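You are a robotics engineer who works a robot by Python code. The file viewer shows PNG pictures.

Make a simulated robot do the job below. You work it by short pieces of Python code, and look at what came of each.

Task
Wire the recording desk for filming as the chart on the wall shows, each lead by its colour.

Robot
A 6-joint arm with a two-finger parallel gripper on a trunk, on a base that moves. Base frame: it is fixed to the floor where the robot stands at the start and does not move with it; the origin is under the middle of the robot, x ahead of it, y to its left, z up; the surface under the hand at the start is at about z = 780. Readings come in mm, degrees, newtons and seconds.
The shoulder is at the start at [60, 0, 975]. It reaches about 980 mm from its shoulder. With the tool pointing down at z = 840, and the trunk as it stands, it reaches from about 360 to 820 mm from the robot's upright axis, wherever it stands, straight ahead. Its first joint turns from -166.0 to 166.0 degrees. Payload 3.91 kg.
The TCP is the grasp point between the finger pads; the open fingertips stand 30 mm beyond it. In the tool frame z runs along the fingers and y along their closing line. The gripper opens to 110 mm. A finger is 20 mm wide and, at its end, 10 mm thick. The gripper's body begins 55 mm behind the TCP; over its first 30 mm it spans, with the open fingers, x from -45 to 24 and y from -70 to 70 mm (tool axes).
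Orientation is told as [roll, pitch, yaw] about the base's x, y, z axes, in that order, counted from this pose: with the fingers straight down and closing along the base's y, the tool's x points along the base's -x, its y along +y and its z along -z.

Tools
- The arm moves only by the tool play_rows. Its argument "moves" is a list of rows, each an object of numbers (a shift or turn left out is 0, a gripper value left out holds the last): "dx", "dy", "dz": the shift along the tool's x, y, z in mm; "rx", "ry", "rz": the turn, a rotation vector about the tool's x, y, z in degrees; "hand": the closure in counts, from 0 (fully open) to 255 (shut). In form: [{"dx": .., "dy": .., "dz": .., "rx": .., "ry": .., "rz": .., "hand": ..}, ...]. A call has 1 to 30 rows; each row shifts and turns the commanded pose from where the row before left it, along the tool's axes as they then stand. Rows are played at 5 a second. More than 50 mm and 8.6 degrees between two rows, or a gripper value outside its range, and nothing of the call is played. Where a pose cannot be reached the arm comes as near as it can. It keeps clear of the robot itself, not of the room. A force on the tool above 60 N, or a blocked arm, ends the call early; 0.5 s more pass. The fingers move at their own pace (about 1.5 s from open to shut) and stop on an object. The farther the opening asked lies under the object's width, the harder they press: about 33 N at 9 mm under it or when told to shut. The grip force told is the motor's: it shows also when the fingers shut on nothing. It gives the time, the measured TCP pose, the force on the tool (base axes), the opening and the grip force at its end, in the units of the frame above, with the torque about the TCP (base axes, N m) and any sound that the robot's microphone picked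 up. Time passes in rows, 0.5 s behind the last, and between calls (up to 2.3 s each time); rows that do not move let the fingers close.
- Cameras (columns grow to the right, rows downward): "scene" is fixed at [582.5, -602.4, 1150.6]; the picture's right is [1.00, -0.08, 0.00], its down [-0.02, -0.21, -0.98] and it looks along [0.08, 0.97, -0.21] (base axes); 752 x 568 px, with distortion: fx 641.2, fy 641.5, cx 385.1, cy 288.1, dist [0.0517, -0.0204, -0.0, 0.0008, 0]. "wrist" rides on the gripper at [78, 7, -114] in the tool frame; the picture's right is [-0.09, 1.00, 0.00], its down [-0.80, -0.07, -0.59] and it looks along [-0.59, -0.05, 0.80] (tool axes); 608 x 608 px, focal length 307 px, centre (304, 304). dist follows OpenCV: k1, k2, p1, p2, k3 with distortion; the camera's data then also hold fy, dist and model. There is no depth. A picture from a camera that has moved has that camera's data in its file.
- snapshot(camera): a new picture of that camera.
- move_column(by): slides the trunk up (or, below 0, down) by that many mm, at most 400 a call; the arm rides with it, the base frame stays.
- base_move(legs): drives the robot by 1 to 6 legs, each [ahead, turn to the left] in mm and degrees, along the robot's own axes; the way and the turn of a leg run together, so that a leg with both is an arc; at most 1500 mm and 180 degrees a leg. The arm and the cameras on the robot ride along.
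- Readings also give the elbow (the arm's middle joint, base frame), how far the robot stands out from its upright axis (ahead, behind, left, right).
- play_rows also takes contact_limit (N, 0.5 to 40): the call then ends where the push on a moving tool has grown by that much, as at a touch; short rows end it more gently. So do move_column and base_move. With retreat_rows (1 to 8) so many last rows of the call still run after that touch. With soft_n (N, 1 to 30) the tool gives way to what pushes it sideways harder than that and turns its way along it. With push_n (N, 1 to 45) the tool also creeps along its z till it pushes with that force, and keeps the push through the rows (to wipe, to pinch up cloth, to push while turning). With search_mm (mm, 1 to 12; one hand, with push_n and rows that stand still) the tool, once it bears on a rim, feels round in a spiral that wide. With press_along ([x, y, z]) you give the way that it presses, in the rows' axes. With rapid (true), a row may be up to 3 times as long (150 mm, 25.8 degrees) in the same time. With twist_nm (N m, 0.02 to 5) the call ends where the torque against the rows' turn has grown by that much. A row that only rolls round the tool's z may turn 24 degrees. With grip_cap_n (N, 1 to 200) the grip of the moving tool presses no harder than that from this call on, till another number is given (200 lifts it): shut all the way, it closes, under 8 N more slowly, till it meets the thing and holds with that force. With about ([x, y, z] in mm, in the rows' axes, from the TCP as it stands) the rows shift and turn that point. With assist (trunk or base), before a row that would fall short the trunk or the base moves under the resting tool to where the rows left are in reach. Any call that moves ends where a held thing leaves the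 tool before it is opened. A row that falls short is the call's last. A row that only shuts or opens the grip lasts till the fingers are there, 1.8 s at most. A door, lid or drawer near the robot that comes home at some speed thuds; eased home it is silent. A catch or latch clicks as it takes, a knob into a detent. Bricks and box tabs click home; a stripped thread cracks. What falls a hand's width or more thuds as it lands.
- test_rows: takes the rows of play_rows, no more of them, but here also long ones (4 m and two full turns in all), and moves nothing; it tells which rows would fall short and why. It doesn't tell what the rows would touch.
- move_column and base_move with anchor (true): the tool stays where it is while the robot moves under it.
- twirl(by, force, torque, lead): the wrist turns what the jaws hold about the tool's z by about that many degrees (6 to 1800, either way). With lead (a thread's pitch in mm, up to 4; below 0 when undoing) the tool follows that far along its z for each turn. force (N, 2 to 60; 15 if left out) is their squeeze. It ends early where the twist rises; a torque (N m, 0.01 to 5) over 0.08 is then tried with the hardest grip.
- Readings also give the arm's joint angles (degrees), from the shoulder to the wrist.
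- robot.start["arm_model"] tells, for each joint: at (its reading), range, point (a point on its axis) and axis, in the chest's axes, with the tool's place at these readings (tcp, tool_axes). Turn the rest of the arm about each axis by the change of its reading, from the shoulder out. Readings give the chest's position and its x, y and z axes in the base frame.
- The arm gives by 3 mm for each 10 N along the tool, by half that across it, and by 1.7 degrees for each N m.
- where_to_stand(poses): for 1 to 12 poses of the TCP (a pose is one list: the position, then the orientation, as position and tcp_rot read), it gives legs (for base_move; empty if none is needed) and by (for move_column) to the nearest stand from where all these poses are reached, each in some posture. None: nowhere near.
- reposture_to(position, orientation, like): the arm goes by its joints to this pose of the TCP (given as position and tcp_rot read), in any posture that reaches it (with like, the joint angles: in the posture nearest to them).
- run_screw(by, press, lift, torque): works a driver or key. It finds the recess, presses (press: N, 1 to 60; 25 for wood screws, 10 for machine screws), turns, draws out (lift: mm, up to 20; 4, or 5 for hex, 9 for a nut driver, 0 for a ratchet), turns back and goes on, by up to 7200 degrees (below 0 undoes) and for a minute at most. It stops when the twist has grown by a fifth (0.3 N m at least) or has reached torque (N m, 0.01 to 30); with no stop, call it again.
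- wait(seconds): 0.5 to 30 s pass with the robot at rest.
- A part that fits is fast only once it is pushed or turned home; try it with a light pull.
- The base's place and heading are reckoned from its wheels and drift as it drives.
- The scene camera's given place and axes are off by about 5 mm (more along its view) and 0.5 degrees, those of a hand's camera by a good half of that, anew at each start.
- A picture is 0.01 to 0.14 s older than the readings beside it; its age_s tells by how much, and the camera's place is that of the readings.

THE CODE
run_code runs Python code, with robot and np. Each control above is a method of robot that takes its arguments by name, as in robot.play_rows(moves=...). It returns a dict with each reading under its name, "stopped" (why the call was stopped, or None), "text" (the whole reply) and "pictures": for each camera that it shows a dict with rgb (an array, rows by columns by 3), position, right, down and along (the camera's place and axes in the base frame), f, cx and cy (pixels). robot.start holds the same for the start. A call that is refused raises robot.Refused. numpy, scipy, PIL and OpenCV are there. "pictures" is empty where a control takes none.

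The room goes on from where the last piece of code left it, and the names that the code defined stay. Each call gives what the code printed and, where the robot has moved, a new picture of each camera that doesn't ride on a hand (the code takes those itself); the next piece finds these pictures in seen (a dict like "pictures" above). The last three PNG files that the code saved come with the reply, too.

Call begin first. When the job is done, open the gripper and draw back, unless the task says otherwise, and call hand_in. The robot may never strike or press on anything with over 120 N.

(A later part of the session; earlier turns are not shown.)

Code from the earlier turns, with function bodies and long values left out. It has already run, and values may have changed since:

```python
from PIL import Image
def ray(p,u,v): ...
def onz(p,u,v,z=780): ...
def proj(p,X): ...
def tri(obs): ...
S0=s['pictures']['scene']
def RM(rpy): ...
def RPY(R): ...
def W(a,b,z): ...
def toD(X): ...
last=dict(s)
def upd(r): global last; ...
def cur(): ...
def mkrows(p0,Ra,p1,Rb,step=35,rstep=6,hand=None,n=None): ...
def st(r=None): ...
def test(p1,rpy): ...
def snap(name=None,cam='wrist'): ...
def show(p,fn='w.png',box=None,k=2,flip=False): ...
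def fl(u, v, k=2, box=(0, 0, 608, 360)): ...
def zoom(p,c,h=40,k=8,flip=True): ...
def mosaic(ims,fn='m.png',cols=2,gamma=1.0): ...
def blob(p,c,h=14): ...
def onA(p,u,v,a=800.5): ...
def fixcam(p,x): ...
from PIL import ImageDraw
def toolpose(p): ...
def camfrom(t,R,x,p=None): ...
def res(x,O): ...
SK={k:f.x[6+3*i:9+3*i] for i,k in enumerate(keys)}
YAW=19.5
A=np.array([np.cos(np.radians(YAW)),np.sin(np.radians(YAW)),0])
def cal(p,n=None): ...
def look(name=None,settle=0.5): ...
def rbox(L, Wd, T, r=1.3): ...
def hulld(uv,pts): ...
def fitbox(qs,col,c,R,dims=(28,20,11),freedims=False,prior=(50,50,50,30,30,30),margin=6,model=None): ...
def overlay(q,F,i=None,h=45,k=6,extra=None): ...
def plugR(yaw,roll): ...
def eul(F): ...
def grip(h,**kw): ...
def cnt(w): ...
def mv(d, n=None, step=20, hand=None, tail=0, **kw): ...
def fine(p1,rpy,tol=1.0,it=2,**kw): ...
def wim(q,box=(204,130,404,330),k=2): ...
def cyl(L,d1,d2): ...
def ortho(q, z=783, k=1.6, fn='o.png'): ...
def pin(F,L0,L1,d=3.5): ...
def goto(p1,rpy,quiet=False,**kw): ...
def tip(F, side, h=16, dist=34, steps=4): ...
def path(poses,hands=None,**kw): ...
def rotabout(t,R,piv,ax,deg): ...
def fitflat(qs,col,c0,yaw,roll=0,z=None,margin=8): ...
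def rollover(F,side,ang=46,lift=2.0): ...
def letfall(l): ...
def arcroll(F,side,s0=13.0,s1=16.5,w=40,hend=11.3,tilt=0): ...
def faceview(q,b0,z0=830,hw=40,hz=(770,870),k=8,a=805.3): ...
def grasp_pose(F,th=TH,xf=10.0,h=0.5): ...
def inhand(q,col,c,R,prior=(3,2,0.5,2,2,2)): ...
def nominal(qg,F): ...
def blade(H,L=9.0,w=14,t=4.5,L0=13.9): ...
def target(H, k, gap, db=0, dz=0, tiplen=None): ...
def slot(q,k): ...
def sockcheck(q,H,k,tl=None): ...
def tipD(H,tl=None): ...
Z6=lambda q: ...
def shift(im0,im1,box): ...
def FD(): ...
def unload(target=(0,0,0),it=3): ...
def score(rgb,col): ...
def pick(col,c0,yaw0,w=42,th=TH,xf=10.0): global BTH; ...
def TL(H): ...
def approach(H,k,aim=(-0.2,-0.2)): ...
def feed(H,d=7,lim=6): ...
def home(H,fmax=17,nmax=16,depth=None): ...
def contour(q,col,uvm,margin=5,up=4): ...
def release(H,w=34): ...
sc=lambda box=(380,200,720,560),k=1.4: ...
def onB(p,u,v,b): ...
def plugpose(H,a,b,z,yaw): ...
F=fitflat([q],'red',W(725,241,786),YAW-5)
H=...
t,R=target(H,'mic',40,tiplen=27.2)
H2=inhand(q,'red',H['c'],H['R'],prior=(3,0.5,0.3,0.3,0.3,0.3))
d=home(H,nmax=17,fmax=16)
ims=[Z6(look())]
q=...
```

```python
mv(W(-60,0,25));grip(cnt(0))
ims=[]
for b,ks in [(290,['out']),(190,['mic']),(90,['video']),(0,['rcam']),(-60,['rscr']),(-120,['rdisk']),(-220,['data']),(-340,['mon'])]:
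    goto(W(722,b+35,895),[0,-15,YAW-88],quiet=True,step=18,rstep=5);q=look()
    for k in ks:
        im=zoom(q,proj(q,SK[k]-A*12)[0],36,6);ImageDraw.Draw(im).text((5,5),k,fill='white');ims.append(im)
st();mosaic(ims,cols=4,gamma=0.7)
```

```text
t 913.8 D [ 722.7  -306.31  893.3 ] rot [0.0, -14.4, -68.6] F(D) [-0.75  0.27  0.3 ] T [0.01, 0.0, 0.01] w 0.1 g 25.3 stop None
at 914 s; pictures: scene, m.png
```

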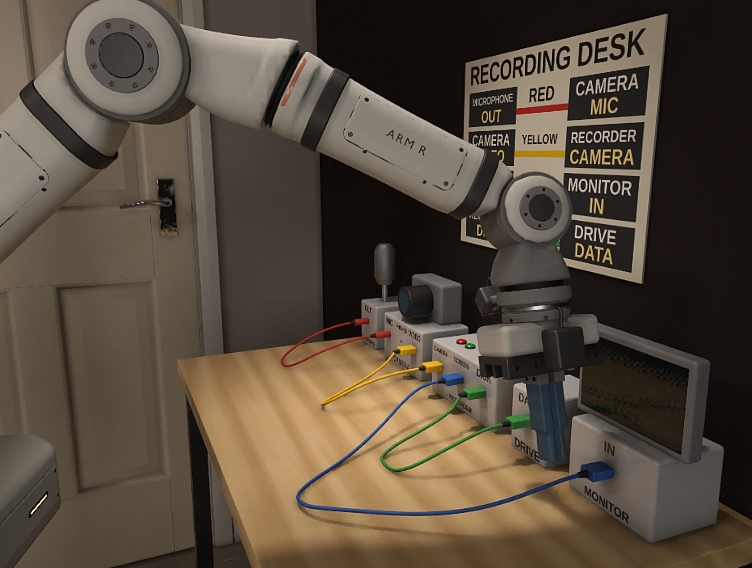

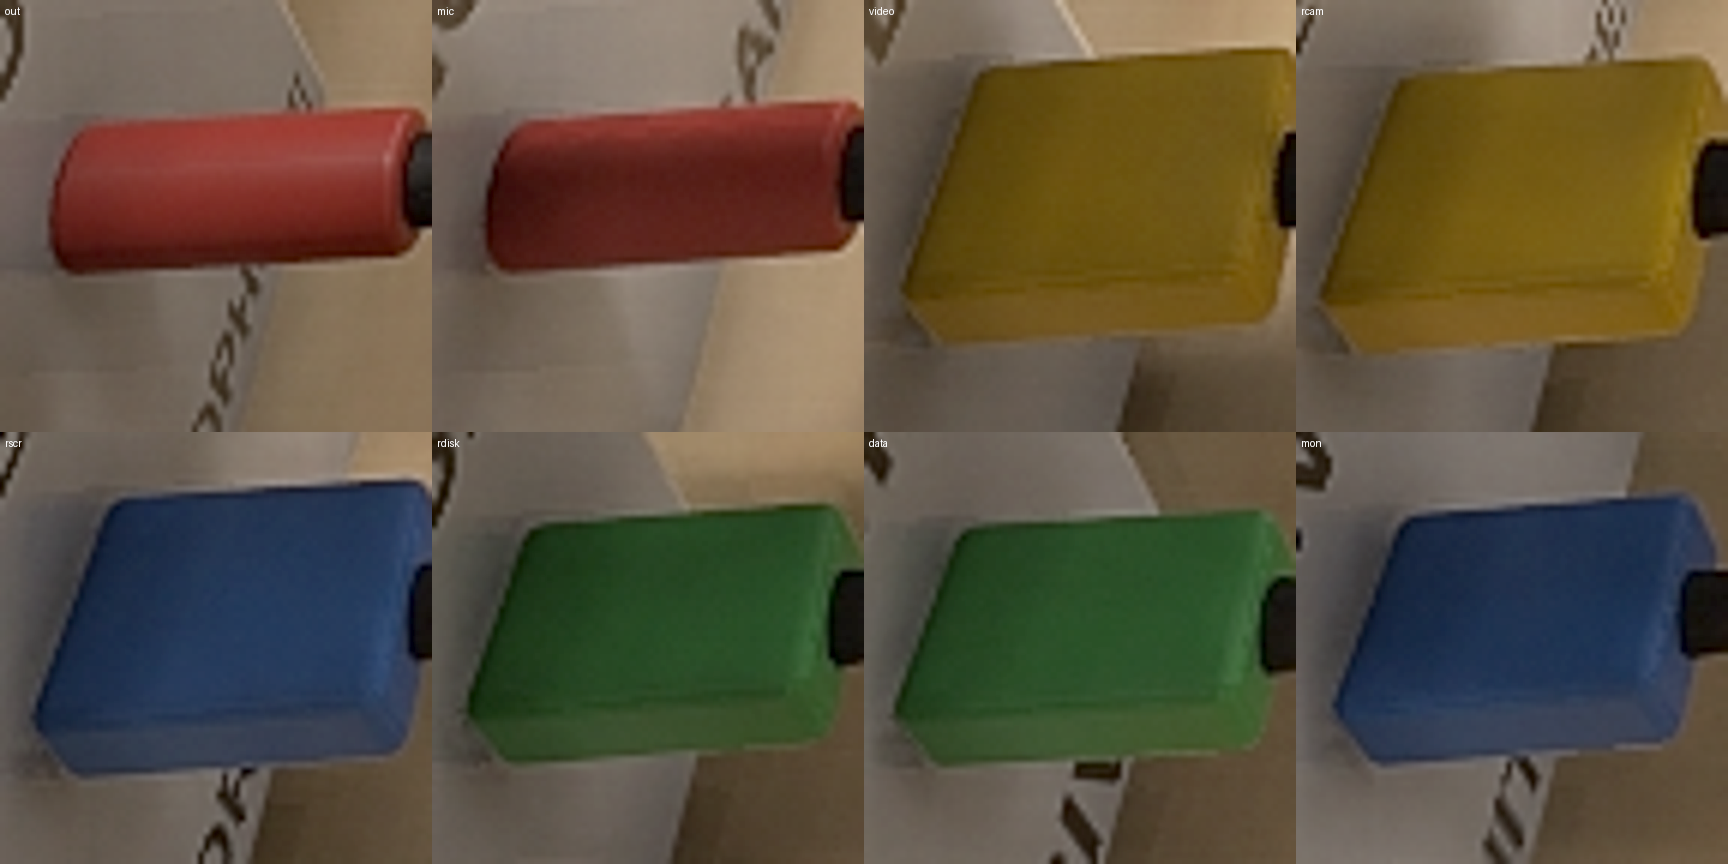

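```python
goto(W(640,-200,1000),[0,-10,-30],quiet=True)
goto(W(500,0,1130),[0,0,YAW],hand=0)
upd(robot.wait(seconds=3));st()
e=snap(cam='scene')['rgb']
for n,bx_ in dict(mic=(370,240,400,300),cam=(412,270,466,325),rec=(470,335,552,385),drive=(535,375,580,468),mon=(640,440,730,550)).items(): print(n,shift(S0['rgb'],e,bx_))
Image.fromarray(e).crop((260,0,752,560)).resize((1230,1400),Image.LANCZOS).save('s.png')
```

```text
t 917.9 D [ 500.78   -1.34 1130.6 ] rot [-0.1, 0.1, 19.6] F(D) [-0.52  0.93  0.3 ] T [0.02, -0.03, 0.01] w 109.7 g 0.1 stop None 
t 920.9 D [ 500.8    -1.56 1130.4 ] rot [0.1, 0.4, 19.7] F(D) [ 0.11  0.6  -0.2 ] T [0.0, -0.03, 0.0] w 109.7 g 0.1 stop None 
mic (array([0.09, 0.  ], dtype=float32), 0.996)
cam (array([-0.02, -0.  ], dtype=float32), 0.999)
rec (array([ 0.01, -0.02], dtype=float32), 0.998)
drive (array([ 0.05, -0.03], dtype=float32), 0.996)
mon (array([-0.01, -0.  ], dtype=float32), 1.0)
at 921 s; pictures: scene, s.png
```

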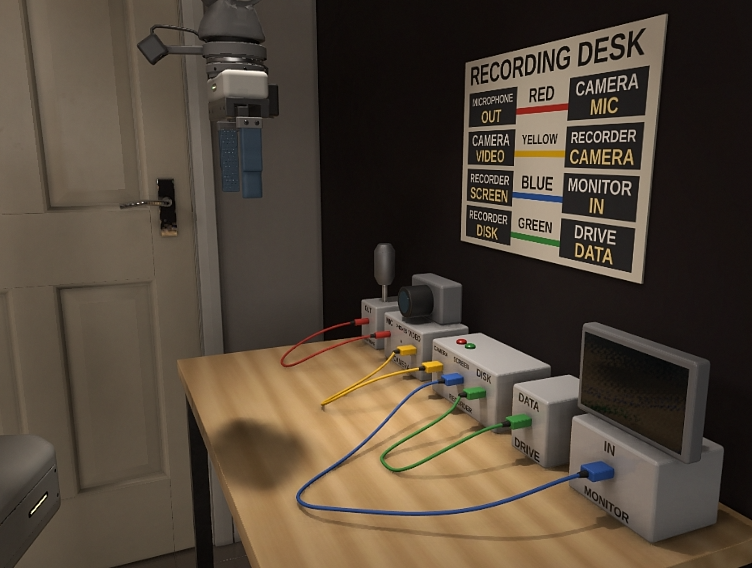

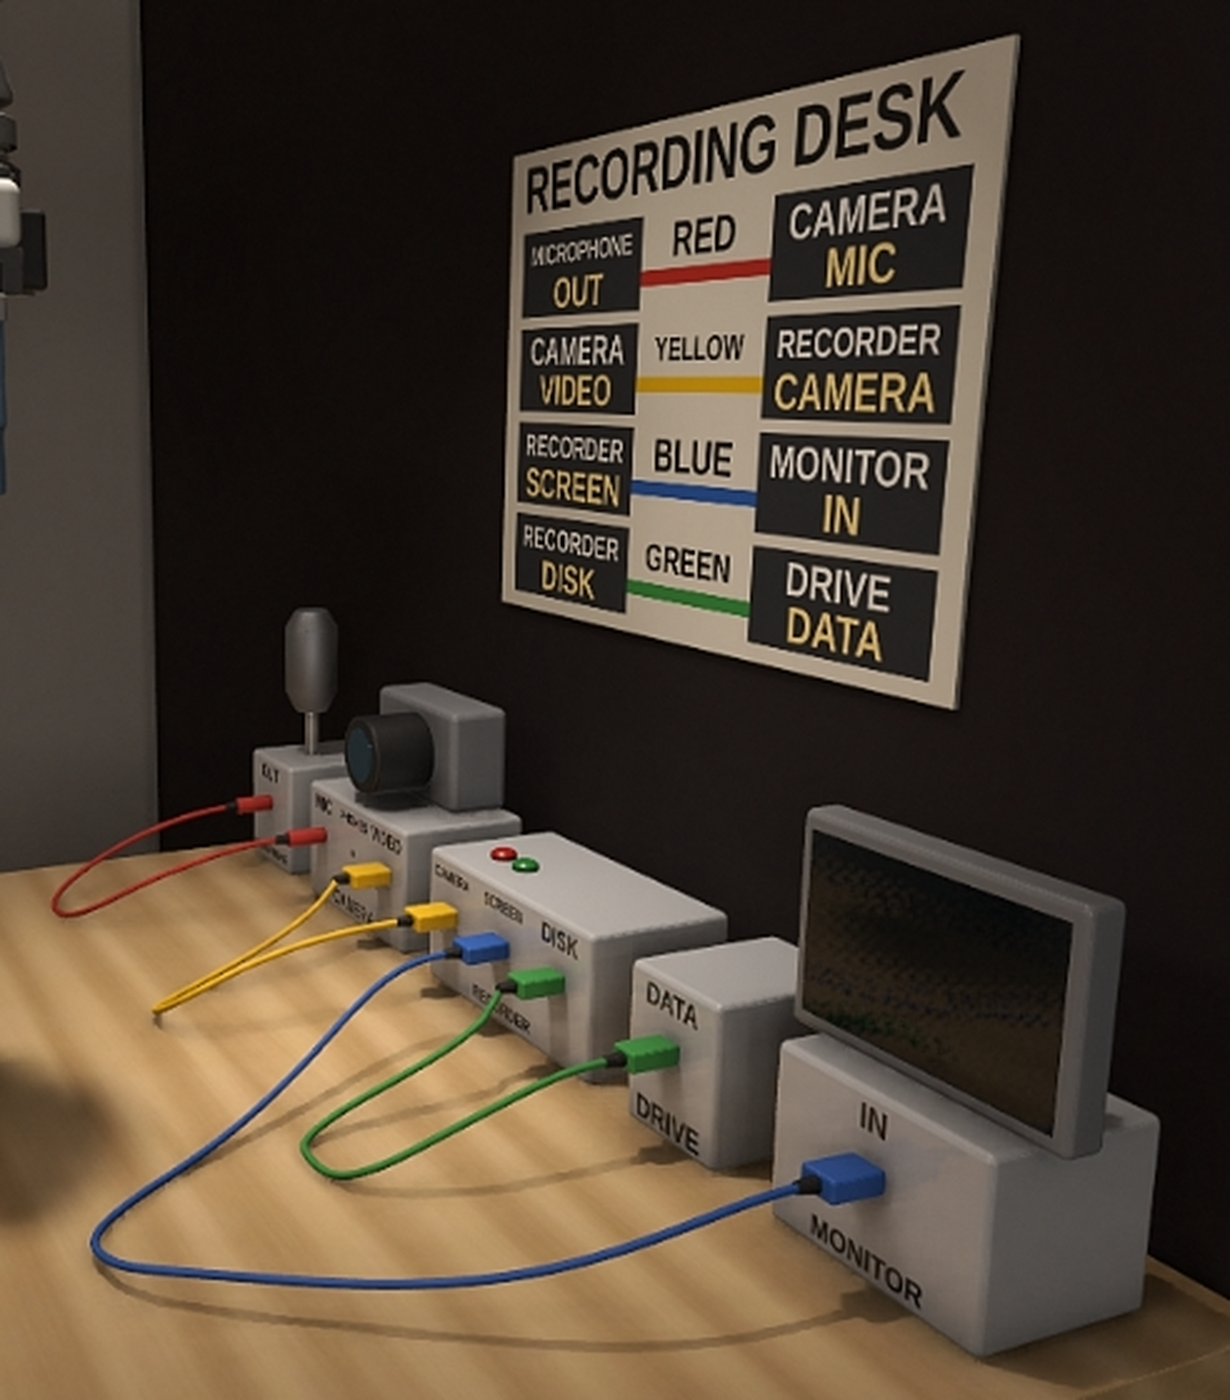

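Request:
hand_in()

```text
Handed in.
```

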